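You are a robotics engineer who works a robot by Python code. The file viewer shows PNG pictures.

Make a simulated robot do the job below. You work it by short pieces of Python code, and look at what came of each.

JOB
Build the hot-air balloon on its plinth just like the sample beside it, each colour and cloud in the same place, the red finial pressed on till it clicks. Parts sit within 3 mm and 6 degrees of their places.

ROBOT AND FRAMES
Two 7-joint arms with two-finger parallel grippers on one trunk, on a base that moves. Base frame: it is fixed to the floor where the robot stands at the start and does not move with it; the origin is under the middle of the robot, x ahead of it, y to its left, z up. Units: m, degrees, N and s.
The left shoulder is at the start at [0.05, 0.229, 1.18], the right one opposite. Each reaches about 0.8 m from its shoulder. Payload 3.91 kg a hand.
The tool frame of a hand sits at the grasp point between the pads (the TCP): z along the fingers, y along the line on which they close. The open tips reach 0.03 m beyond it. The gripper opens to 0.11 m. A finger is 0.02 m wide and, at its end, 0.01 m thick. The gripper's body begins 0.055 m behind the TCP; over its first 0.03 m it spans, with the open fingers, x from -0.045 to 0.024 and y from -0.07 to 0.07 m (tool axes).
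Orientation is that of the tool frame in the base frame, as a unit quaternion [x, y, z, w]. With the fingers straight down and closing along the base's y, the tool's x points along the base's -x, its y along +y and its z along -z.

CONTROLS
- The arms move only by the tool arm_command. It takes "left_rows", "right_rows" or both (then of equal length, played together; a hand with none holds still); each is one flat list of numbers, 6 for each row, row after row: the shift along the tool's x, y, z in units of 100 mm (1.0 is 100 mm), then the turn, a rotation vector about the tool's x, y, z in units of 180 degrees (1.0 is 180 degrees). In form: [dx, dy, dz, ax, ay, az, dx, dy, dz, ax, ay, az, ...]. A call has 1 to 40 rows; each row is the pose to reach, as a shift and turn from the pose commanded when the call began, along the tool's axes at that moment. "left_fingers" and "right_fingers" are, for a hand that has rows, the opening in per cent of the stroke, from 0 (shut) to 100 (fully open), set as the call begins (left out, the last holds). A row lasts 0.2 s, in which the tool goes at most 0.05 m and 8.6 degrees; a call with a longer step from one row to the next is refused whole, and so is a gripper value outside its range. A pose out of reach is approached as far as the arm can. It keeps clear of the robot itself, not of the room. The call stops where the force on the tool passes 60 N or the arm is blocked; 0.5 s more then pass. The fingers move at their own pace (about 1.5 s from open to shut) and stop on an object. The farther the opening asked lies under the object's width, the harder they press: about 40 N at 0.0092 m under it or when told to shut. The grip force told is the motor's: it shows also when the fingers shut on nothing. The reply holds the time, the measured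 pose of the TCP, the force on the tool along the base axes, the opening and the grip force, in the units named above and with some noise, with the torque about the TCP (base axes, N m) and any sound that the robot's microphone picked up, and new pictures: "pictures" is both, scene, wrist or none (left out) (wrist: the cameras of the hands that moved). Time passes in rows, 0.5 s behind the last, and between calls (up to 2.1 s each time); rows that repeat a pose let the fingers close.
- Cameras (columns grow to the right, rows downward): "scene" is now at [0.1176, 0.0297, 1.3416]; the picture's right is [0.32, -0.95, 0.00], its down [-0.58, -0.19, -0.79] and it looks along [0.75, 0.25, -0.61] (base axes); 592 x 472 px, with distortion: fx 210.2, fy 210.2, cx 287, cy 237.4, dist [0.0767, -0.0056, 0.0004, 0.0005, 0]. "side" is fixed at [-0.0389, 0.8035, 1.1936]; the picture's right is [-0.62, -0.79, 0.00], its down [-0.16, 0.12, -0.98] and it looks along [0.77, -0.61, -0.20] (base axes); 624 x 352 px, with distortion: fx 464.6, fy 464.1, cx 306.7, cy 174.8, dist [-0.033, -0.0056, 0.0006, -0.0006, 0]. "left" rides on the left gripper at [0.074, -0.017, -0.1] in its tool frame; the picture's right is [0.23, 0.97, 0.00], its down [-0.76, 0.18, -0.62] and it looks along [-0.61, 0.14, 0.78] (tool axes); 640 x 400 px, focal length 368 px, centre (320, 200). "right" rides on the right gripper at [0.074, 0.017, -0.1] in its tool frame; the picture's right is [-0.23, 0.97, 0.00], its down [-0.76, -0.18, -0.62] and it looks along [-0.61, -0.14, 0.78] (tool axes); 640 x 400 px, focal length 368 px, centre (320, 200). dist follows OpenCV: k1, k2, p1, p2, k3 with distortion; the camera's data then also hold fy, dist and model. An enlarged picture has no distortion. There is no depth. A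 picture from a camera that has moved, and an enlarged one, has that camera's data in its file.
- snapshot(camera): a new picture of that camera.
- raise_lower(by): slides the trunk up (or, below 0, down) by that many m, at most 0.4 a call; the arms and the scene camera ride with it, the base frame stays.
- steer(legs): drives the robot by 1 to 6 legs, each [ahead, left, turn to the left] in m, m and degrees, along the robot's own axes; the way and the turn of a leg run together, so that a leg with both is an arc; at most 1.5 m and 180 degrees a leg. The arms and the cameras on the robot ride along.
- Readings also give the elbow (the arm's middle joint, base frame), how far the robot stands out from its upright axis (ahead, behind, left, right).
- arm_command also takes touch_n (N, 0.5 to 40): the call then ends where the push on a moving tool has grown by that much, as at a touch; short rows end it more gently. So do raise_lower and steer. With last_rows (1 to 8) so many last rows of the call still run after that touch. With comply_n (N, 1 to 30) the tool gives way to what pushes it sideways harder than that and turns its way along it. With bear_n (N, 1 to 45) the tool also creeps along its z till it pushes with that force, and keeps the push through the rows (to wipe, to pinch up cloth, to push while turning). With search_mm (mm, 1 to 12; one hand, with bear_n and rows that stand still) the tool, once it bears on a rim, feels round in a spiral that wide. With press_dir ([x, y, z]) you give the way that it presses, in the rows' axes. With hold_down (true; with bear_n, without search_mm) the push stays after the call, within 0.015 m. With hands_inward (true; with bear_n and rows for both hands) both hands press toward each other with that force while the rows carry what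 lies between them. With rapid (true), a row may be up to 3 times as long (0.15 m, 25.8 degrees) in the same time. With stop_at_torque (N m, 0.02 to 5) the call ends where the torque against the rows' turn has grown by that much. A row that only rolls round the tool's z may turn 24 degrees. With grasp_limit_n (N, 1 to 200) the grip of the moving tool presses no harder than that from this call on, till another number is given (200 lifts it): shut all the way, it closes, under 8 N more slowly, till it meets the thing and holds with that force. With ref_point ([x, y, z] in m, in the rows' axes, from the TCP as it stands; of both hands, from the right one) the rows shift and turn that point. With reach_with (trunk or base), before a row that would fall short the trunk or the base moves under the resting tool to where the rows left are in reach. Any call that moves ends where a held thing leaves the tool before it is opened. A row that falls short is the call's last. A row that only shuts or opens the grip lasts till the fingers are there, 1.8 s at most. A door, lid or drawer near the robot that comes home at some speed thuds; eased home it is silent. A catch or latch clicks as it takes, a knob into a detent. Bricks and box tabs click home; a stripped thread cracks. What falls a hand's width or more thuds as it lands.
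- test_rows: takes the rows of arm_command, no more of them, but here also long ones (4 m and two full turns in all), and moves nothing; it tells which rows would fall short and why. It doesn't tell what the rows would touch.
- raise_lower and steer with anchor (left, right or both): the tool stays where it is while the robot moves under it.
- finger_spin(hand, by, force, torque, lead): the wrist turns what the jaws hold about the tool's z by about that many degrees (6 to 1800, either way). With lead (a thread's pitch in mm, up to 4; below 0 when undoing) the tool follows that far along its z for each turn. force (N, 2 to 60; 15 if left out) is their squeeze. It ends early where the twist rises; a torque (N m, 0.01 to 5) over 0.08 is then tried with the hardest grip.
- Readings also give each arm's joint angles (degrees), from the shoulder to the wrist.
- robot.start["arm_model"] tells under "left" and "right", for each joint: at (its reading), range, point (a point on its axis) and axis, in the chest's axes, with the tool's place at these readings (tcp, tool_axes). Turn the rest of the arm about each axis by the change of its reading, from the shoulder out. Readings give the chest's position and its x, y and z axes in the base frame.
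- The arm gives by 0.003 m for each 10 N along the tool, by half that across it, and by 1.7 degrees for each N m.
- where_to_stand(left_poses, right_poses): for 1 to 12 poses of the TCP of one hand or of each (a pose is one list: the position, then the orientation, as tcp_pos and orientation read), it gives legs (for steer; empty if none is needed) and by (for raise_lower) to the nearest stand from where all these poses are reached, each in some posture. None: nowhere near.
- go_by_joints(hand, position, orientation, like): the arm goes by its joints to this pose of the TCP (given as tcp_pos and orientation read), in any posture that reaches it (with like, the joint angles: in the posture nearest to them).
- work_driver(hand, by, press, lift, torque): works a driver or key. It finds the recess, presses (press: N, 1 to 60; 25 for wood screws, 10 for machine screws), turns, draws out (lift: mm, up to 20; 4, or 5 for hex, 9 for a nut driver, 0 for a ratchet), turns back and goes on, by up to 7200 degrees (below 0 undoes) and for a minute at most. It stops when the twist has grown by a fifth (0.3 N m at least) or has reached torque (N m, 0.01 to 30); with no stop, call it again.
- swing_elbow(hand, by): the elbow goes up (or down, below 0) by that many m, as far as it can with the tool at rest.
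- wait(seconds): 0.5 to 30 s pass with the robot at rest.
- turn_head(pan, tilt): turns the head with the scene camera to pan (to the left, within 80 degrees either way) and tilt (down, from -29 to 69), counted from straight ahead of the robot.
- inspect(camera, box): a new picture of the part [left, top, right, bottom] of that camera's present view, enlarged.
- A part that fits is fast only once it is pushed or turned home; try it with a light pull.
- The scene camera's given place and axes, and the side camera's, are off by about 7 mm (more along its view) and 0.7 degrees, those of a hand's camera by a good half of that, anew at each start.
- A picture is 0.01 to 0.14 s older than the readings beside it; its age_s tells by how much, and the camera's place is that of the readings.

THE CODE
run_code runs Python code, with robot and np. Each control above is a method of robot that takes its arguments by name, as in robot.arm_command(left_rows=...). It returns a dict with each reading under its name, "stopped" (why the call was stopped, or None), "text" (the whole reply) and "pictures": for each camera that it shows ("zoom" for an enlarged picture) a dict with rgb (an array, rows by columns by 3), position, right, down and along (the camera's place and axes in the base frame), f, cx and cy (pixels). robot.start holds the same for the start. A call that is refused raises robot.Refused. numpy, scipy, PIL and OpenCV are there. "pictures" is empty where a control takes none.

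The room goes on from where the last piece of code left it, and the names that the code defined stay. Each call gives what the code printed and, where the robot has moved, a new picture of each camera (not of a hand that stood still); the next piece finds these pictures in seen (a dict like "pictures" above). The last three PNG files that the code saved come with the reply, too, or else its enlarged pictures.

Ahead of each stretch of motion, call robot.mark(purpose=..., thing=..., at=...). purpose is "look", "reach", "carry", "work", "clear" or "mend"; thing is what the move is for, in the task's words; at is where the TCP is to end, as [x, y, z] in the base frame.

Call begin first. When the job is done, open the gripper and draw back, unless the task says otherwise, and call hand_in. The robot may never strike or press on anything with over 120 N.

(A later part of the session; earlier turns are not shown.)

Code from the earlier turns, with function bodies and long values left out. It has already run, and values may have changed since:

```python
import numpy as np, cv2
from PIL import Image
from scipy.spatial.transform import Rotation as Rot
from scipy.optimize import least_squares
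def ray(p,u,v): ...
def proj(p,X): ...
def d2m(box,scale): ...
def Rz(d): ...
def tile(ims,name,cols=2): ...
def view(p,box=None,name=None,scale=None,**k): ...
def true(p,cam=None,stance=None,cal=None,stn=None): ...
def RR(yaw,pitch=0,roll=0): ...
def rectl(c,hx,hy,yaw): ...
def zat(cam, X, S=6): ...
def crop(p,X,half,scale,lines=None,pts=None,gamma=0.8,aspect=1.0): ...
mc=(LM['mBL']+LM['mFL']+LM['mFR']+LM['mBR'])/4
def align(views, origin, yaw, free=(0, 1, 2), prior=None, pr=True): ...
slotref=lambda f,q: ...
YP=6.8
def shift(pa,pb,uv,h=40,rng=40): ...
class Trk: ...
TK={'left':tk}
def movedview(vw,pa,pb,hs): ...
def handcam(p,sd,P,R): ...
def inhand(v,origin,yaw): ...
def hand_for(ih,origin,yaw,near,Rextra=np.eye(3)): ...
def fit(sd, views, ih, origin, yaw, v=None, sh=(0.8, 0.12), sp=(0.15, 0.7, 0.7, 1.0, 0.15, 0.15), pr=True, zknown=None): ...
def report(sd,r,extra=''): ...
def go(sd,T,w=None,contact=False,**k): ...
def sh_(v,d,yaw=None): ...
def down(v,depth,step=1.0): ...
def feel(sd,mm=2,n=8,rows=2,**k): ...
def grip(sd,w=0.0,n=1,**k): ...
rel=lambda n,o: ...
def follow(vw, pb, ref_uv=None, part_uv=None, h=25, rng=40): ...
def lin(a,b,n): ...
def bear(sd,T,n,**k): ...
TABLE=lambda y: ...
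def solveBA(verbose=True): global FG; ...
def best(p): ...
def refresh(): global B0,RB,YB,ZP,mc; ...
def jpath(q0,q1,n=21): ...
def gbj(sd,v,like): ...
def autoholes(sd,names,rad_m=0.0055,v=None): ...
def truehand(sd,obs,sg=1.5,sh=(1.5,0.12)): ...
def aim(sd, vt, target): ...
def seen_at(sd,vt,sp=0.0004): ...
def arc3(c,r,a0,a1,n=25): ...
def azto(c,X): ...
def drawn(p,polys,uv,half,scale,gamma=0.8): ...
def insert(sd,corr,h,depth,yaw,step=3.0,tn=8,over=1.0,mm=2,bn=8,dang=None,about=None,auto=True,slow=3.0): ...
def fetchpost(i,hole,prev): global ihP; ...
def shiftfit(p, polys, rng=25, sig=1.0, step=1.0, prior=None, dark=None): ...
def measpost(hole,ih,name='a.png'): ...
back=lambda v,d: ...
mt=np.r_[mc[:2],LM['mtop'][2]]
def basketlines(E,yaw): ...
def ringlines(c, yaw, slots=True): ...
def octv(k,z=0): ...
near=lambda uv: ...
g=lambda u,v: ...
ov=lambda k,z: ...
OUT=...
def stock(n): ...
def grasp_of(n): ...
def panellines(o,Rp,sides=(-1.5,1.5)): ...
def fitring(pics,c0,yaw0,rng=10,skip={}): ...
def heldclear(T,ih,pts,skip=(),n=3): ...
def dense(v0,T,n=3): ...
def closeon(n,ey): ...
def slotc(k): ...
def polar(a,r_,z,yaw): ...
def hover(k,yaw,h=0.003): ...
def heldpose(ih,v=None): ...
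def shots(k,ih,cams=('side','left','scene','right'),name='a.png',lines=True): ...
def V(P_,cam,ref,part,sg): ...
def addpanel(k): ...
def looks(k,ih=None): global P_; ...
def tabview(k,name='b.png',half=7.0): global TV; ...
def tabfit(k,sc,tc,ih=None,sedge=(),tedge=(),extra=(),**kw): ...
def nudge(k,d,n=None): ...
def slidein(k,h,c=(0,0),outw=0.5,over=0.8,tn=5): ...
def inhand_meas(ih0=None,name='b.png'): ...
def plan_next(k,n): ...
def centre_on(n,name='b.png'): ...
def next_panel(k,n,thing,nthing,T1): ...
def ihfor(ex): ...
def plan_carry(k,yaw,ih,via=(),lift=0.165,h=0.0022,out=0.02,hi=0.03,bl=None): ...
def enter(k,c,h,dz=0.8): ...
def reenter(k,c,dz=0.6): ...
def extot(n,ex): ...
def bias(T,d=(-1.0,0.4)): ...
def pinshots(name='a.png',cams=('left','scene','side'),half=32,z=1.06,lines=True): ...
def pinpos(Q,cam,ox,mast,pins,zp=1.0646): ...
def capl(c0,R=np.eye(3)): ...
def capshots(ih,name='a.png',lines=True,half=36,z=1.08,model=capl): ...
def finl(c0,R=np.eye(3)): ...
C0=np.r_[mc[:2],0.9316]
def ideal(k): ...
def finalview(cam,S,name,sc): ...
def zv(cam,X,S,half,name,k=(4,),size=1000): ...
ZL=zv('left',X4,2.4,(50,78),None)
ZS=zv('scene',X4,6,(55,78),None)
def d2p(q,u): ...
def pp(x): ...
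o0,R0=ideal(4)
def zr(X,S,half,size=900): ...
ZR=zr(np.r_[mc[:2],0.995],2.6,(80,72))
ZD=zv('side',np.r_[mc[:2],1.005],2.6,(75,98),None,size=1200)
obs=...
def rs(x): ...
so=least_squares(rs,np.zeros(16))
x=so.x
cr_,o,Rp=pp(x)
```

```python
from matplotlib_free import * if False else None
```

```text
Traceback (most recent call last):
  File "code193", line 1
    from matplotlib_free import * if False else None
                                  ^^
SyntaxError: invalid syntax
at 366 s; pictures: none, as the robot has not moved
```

```python
def inpoly(P,poly):
    x,y=P[:,0][:,None],P[:,1][:,None]; a=poly[:-1]; b=poly[1:]
    c=((a[:,1]>y)!=(b[:,1]>y))&(x<(b[:,0]-a[:,0])*(y-a[:,1])/(b[:,1]-a[:,1]+1e-12)+a[:,0]); return c.sum(1)%2==1
def samp(idx,step=4.0):
    P=[];Tn=[]
    for i in idx:
        a,b=OUT[i],OUT[i+1]; L=np.linalg.norm(b-a); n=max(1,int(L/step))
        for t in (np.arange(n)+.5)/n: P.append(a+(b-a)*t); Tn.append((b-a)/L)
    return np.array(P),np.array(Tn)
SP,ST=samp([0]+list(range(4,15))); ok=(SP[:,1]>22)&(SP[:,1]<140); SP,ST=SP[ok],ST[ok]; SN=np.c_[-ST[:,1],ST[:,0]]; ISR=SP[:,0]>-5
def poses(x,C=C0,Y=YP):
    cr_=C+np.r_[x[:2],0]*1e-3; out=[]
    for k in range(8):
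        y=x[4+5*k:9+5*k]; Rk=Rz(Y+x[2]+45*k); Rp=Rk@Rot.from_rotvec(np.radians(y[2:5])).as_matrix()
        out.append((cr_+Rk@np.array([0.017+y[0]*1e-3,y[1]*1e-3,-0.009])-Rp@np.array([0,0,0.009]),Rp))
    return cr_,out
def pts3(pose,side,x):
    q=SP+SN*(x[3]*ISR)[:,None]; return np.c_[q[:,0],np.full(len(q),side),q[:,1]]*1e-3@pose[1].T+pose[0]
def visible(X,E,PS,k,C=C0,m=1.0):
    vis=np.ones(len(X),bool); D=E-X
    for j,(o,Rp) in enumerate(PS):
        if j==k: continue
        a=(X-o)@Rp*1e3; d=D@Rp*1e3
        for s_ in (-1.5-m,0,1.5+m):
            t=(s_-a[:,1])/d[:,1]; h=a[:,[0,2]]+t[:,None]*d[:,[0,2]]; big=(OUT-[15,85])*[1.05,1.02]+[15,85]; vis&=~((t>0)&inpoly(h,big))
    for t in np.linspace(0.002,0.5,500):
        Y=X+t*D; rr=np.linalg.norm(Y[:,:2]-C[:2],axis=1); z=Y[:,2]-C[2]
        vis&=~(((rr<0.0245)&(z>0.123)&(z<0.139))|((rr<0.0045)&(z<0.15))|((rr<0.011)&(z>0.13)&(z<0.165)))
    return vis
PV={}
v=TK['right'].v()
for cam,S in [('side',2.6),('scene',5),('left',1.9),('right',2.6)]:
    X=np.r_[mc[:2],1.005]; ps_=[zat(cam,X,S)]; p=ps_[0]; c=handcam(p,'right',v[:3],RR(*v[3:])) if cam=='right' else true(p)
    I=cv2.GaussianBlur(np.log(np.asarray(p['rgb']).astype(np.float32)+15),(0,0),0.7); PV[cam]=(p,c,I,p['f']/((X-c['position'])@c['along'])*1e-3)
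print({k:round(v_[3],2) for k,v_ in PV.items()}, SN[ISR][:3],SN[~ISR][:1])
def gather(x,rng):
    cr_,PS=poses(x); M=[]
    for j,(cam,(p,c,I,ppm)) in enumerate(PV.items()):
        off=x[44+2*j:46+2*j]; Hh,Ww=I.shape[:2]
        for k in range(8):
            o,Rp=PS[k]; e=(c['position']-o)@Rp*1e3; near=1.5*np.sign(e[1])
            for side in (near,-near):
                X=pts3(PS[k],side,x); rimvis=((e[[0,2]]-SP)*SN).sum(1)/np.linalg.norm(e)
                use=visible(X,c['position'],PS,k)&((rimvis>0.25) if side!=near else ((rimvis<0)|(rimvis>0.45)))
                if abs(e[1])/np.linalg.norm(e)<0.12 and side==near: use&=rimvis>0.25
                u=proj(c,X)+off; t=proj(c,X+np.c_[ST[:,0],0*ST[:,0],ST[:,1]]*1e-3@Rp.T)+off-u; t/=np.linalg.norm(t,axis=1)[:,None]; n=np.c_[-t[:,1],t[:,0]]
                if cam=='left': use&=X[:,2]<1.07
                s_=np.arange(-rng*ppm,rng*ppm+.01,0.25)
                for i in np.where(use&(u[:,0]>8)&(u[:,0]<Ww-8)&(u[:,1]>8)&(u[:,1]<Hh-8))[0]:
                    q=u[i]+s_[:,None,None]*n[i]+np.array([-1.5,0,1.5])[None,:,None]*t[i]
                    pr_=cv2.remap(I,q[...,0].astype(np.float32)-PXO,q[...,1].astype(np.float32)-PXO,cv2.INTER_CUBIC).mean(1); g=np.linalg.norm(np.gradient(pr_,axis=0),axis=1)*4
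                    b=int(np.argmax(g*np.exp(-0.5*(s_/(rng*ppm))**2)))
                    if 1<b<len(s_)-2 and g[b]>0.05: M.append((j,k,side,i,u[i]+s_[b]*n[i],n[i]))
    return M
PXO=0.5
ANCH={'side':[],'scene':[],'left':[],'right':[]}
def toP(cam,Z,ox,u):
    # carry a pick from an earlier enlargement over to the present one
    o_,d_=ray(Z[1],*Z[2](u[0]-ox,u[1])); return proj(PV[cam][1],o_+d_*0.4)[0]
for cam,(Z,ox,rim,fin,rc) in zip(('left','scene','right','side'),obs):
    ANCH[cam]=([('f',toP(cam,Z,ox,fin))] if fin else [])+[(i,toP(cam,Z,ox,u)) for i,u in rc]
def resid(x,M):
    cr_,PS=poses(x); r=list(x[:4]/np.array([.5,.5,1,.5]))+list((x[4:44].reshape(8,5)/np.array([.4,.1,2,2,2])).ravel())+list(x[44:]/4); cache={}; CV=list(PV.values())
    for j,cam in enumerate(PV):
        for i,u in ANCH[cam]: r+=list((proj(CV[j][1],np.r_[mt[:2],1.0695] if i=='f' else ringlines(cr_,YP+x[2])[0][i])[0]+x[44+2*j:46+2*j]-u)/0.35)
    for j,k,side,i,u,n in M:
        if (j,k,side) not in cache: cache[j,k,side]=proj(CV[j][1],pts3(PS[k],side,x))+x[44+2*j:46+2*j]
        r.append((cache[j,k,side][i]-u)@n/1.0)
    return np.array(r)
xa=np.zeros(52); xa[2]=-0.8
for k,(dr,dt) in enumerate([(2.5,4),(3,1),(3,-1),(2,-2),(3,-3),(2,1),(3,0),(3,1)]): xa[4+5*k+2]=-dt/2.48; xa[4+5*k+3]=dr/2.48
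xa[44:]=[-1,-2,-1.5,-2.5,-1,-0.5,1,-2]
for rng in (1.6,1.3,1.0,0.8):
    M=gather(xa,rng); so=least_squares(resid,xa,args=(M,),loss='soft_l1',f_scale=1.0,max_nfev=12); xa=so.x; print(len(M),np.sqrt(np.mean(so.fun**2)).round(2),xa[:4].round(2),xa[44:].round(1))
def table(x):
    cr_,PS=poses(x)
    for k,(o,Rp) in enumerate(PS):
        o0,R0=ideal(k); f=lambda q:((o+Rp@(np.array(q)*1e-3))-(o0+R0@(np.array(q)*1e-3)))@R0*1e3
        print(k,sum(m[1]==k for m in M),'ang',np.degrees(Rot.from_matrix(R0.T@Rp).as_rotvec()).round(1),'tab',f([0,0,0]).round(1),'centre',f([17,0,85]).round(1),'|%.1f|'%np.linalg.norm(f([17,0,85])),'box |%.1f|'%np.linalg.norm(f([21.5,0,75])),'pin',f([-4,0,151]).round(1))
table(xa)
cr_,PS=poses(xa); ims=[]
for j,(cam,(p,c,I,ppm)) in enumerate(PV.items()):
    u=proj(c,np.r_[mc[:2],1.0])[0]; box=[int(u[0]-75*ppm),int(u[1]-75*ppm),int(u[0]+75*ppm),int(u[1]+75*ppm)]
    ims.append(view(p,box,None,scale=700/(box[2]-box[0]),lines=[np.array([m[4]-0.7*np.array([m[5][1],-m[5][0]]),m[4]+0.7*np.array([m[5][1],-m[5][0]])]) for m in M if m[0]==j],grid=0,gamma=0.8))
tile(ims,'a.png',2)
```

```text
{'side': np.float64(1.53), 'scene': np.float64(2.04), 'left': np.float64(1.53), 'right': np.float64(2.62)} [[0.1817 0.9834]
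 [0.4036 0.9149]
 [0.4036 0.9149]] [[-1.  0.]]
847 1.05 [-0.18 -0.23 -0.46  0.41] [-0.7 -1.8 -1.1 -2.1 -0.7  0.3  1.9 -2. ]
864 0.76 [-0.13 -0.33 -0.43  0.55] [-0.8 -1.9 -1.  -2.3 -0.6  0.6  2.1 -1.7]
887 0.7 [-0.11 -0.32 -0.39  0.59] [-0.8 -2.  -1.  -2.3 -0.6  0.6  2.3 -1.6]
858 0.64 [-0.08 -0.32 -0.39  0.61] [-0.7 -2.  -1.  -2.3 -0.6  0.7  2.2 -1.5]
0 23 ang [-1.2  0.2  0.4] tab [-0.1 -0.6  0. ] centre [ 0.2  1.3 -0.1] |1.3| box |1.1| pin [ 0.5  2.5 -0. ]
1 30 ang [ 0.3  0.3 -0.6] tab [-0.3 -0.2  0. ] centre [ 0.1 -0.8 -0.1] |0.8| box |0.8| pin [ 0.3 -1.   0. ]
2 66 ang [-0.6  0.3 -1.6] tab [-0.4 -0.1  0. ] centre [ 0.   0.3 -0.1] |0.3| box |0.1| pin [0.4 1.6 0. ]
3 158 ang [ 0.3  0.3 -0.9] tab [-0.2  0.3  0. ] centre [ 0.2 -0.5 -0.1] |0.5| box |0.5| pin [ 0.5 -0.5  0. ]
4 231 ang [ 1.1  0.8 -0.2] tab [-0.   0.1  0. ] centre [ 1.2 -1.6 -0.3] |2.0| box |1.8| pin [ 2.1 -2.7  0. ]
5 196 ang [0.2 1.2 0. ] tab [-0.2  0.   0. ] centre [ 1.6 -0.3 -0.4] |1.7| box |1.5| pin [ 3.  -0.5  0.1]
6 81 ang [0.1 0.7 0.1] tab [ 0.  -0.2  0. ] centre [ 1.1 -0.4 -0.2] |1.2| box |1.1| pin [ 1.9 -0.5  0. ]
7 73 ang [0.3 0.  0.8] tab [ 0.7 -0.4  0. ] centre [ 0.7 -0.7 -0. ] |1.0| box |0.9| pin [ 0.8 -1.3  0. ]
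at 366 s; pictures: a.png
```

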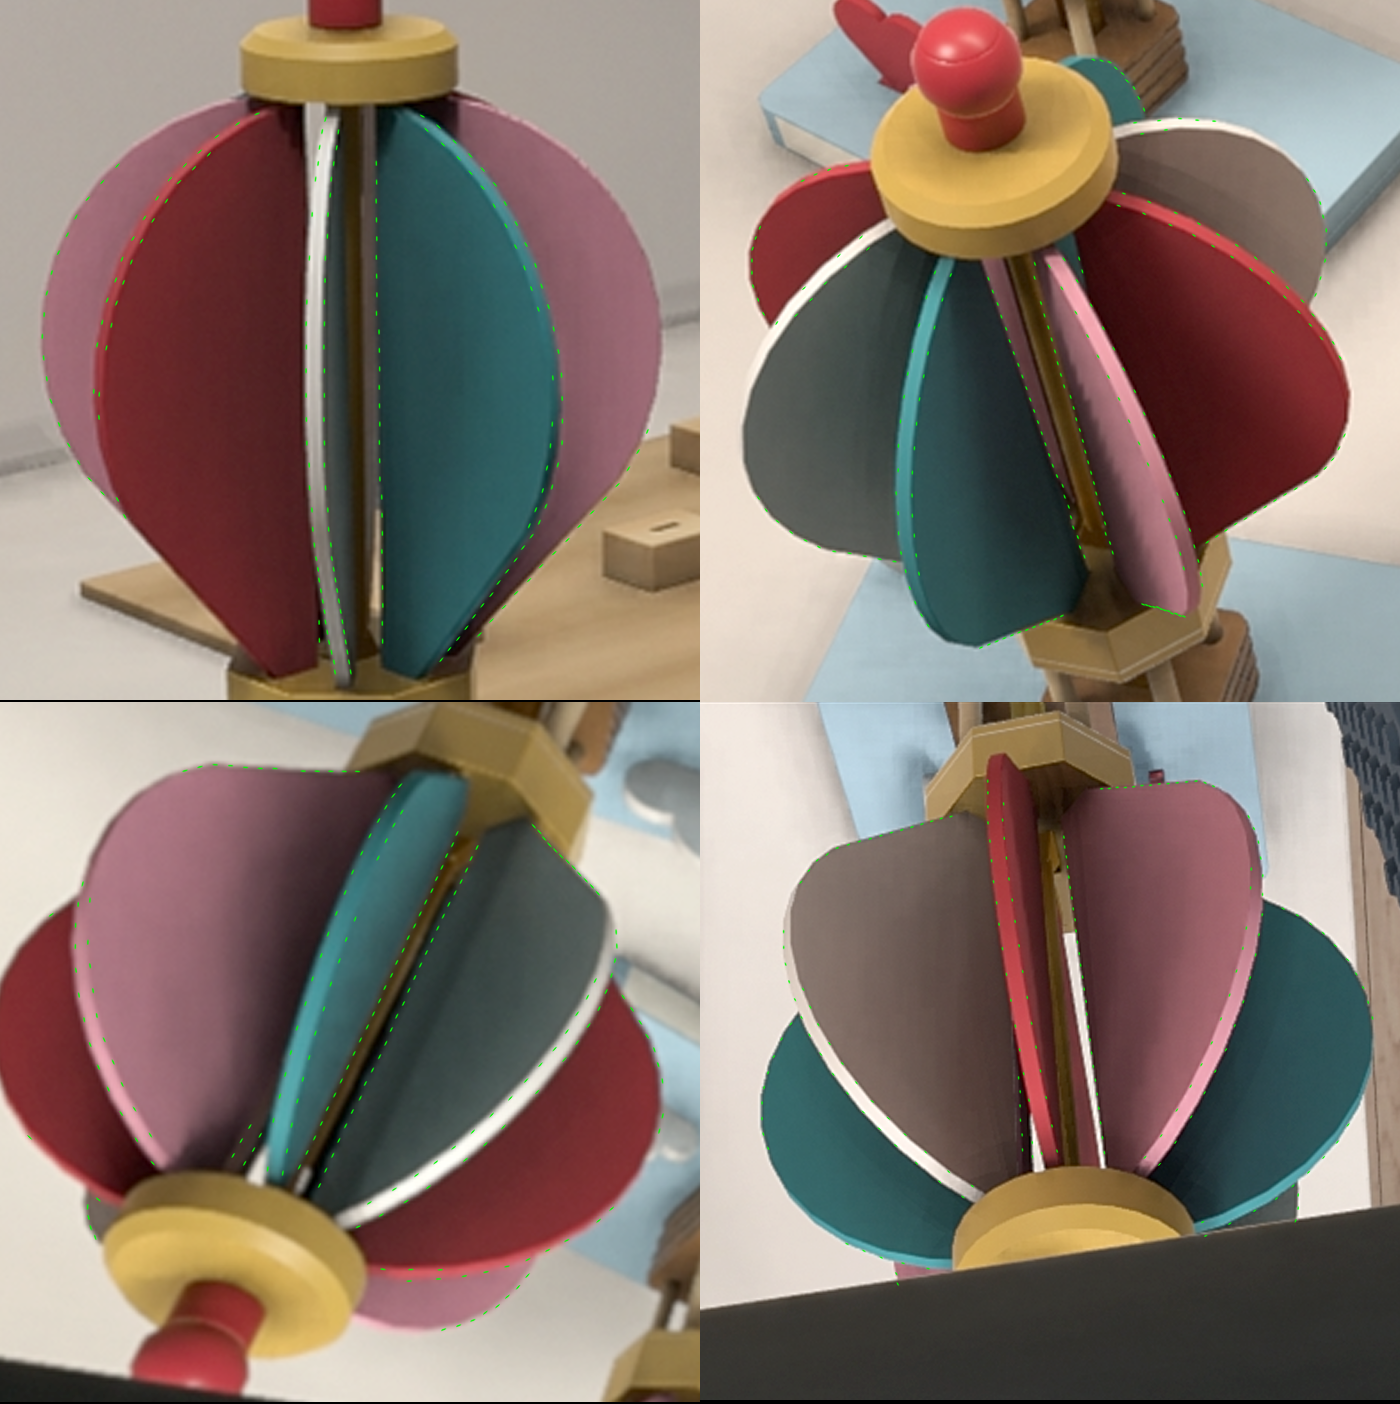

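```python
def cr2(cam,X,S,half,w=800):
    p=zat(cam,X,S); c=true(p); ppm=p['f']/((X-c['position'])@c['along'])*1e-3; u=proj(c,X)[0]; box=[int(u[0]-half[0]*ppm),int(u[1]-half[1]*ppm),int(u[0]+half[0]*ppm),int(u[1]+half[1]*ppm)]
    return view(p,box,None,scale=w/(box[2]-box[0]),grid=0,gamma=0.8)
tile([cr2('side',np.array([0.80,0.511,0.865]),3.6,(115,65)),cr2('side',np.r_[mc[:2],0.865],3.4,(115,65)),cr2('side',np.array([0.80,0.511,1.074]),6,(48,27)),cr2('side',np.r_[mc[:2],1.074],6,(48,27))],'a.png',2)
```

```text
at 366 s; pictures: a.png
```

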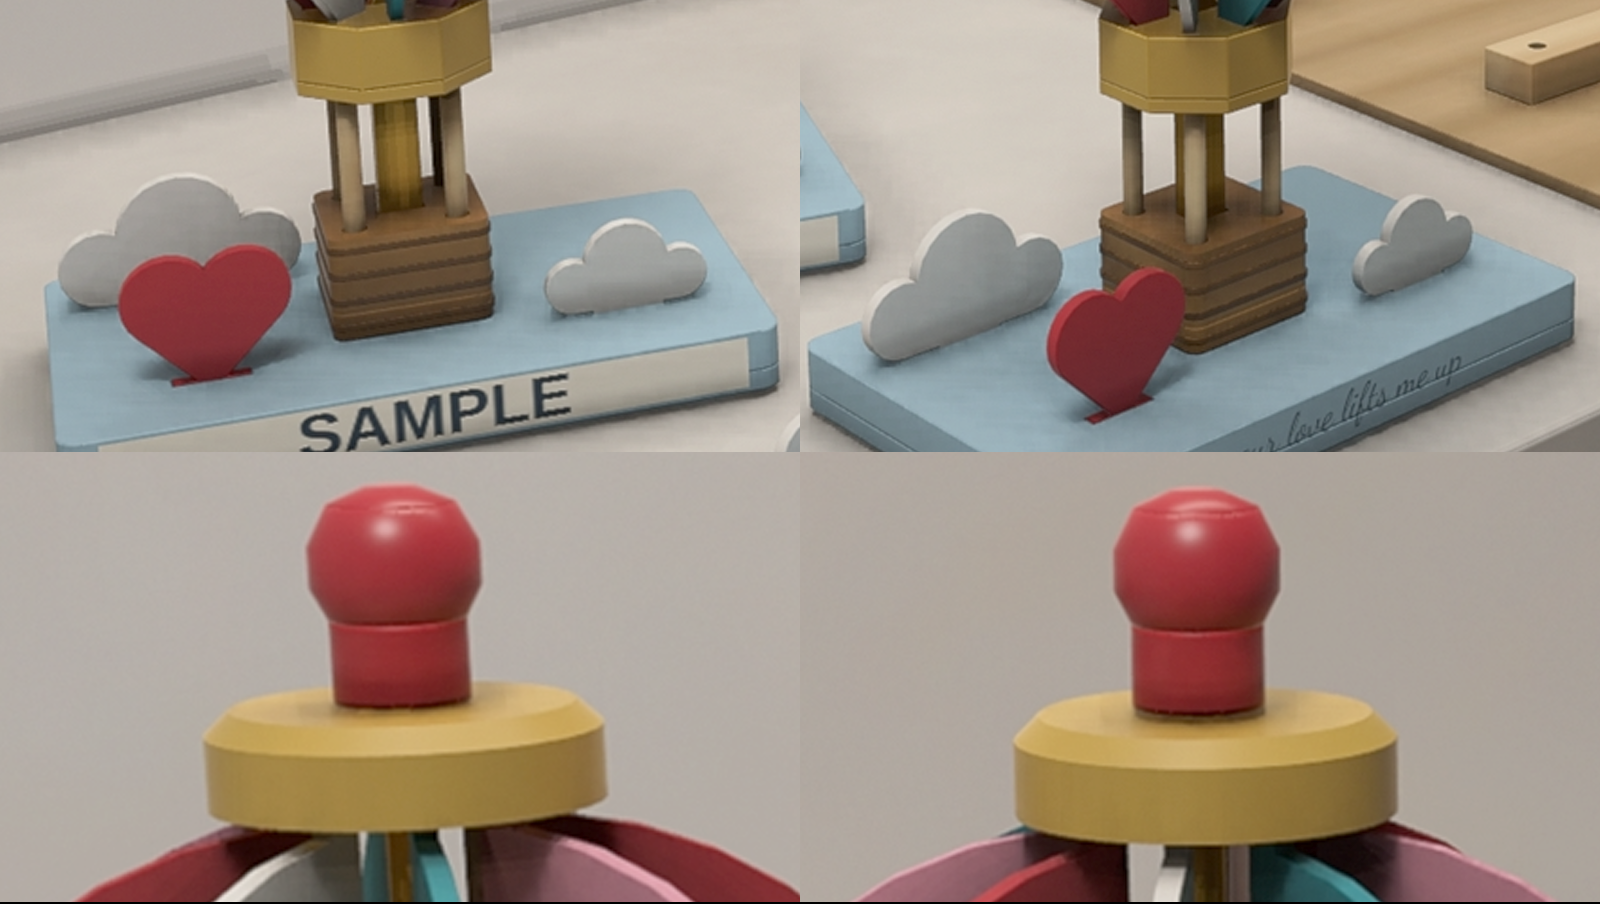

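Request:
hand_in()

```text
Handed in.
```

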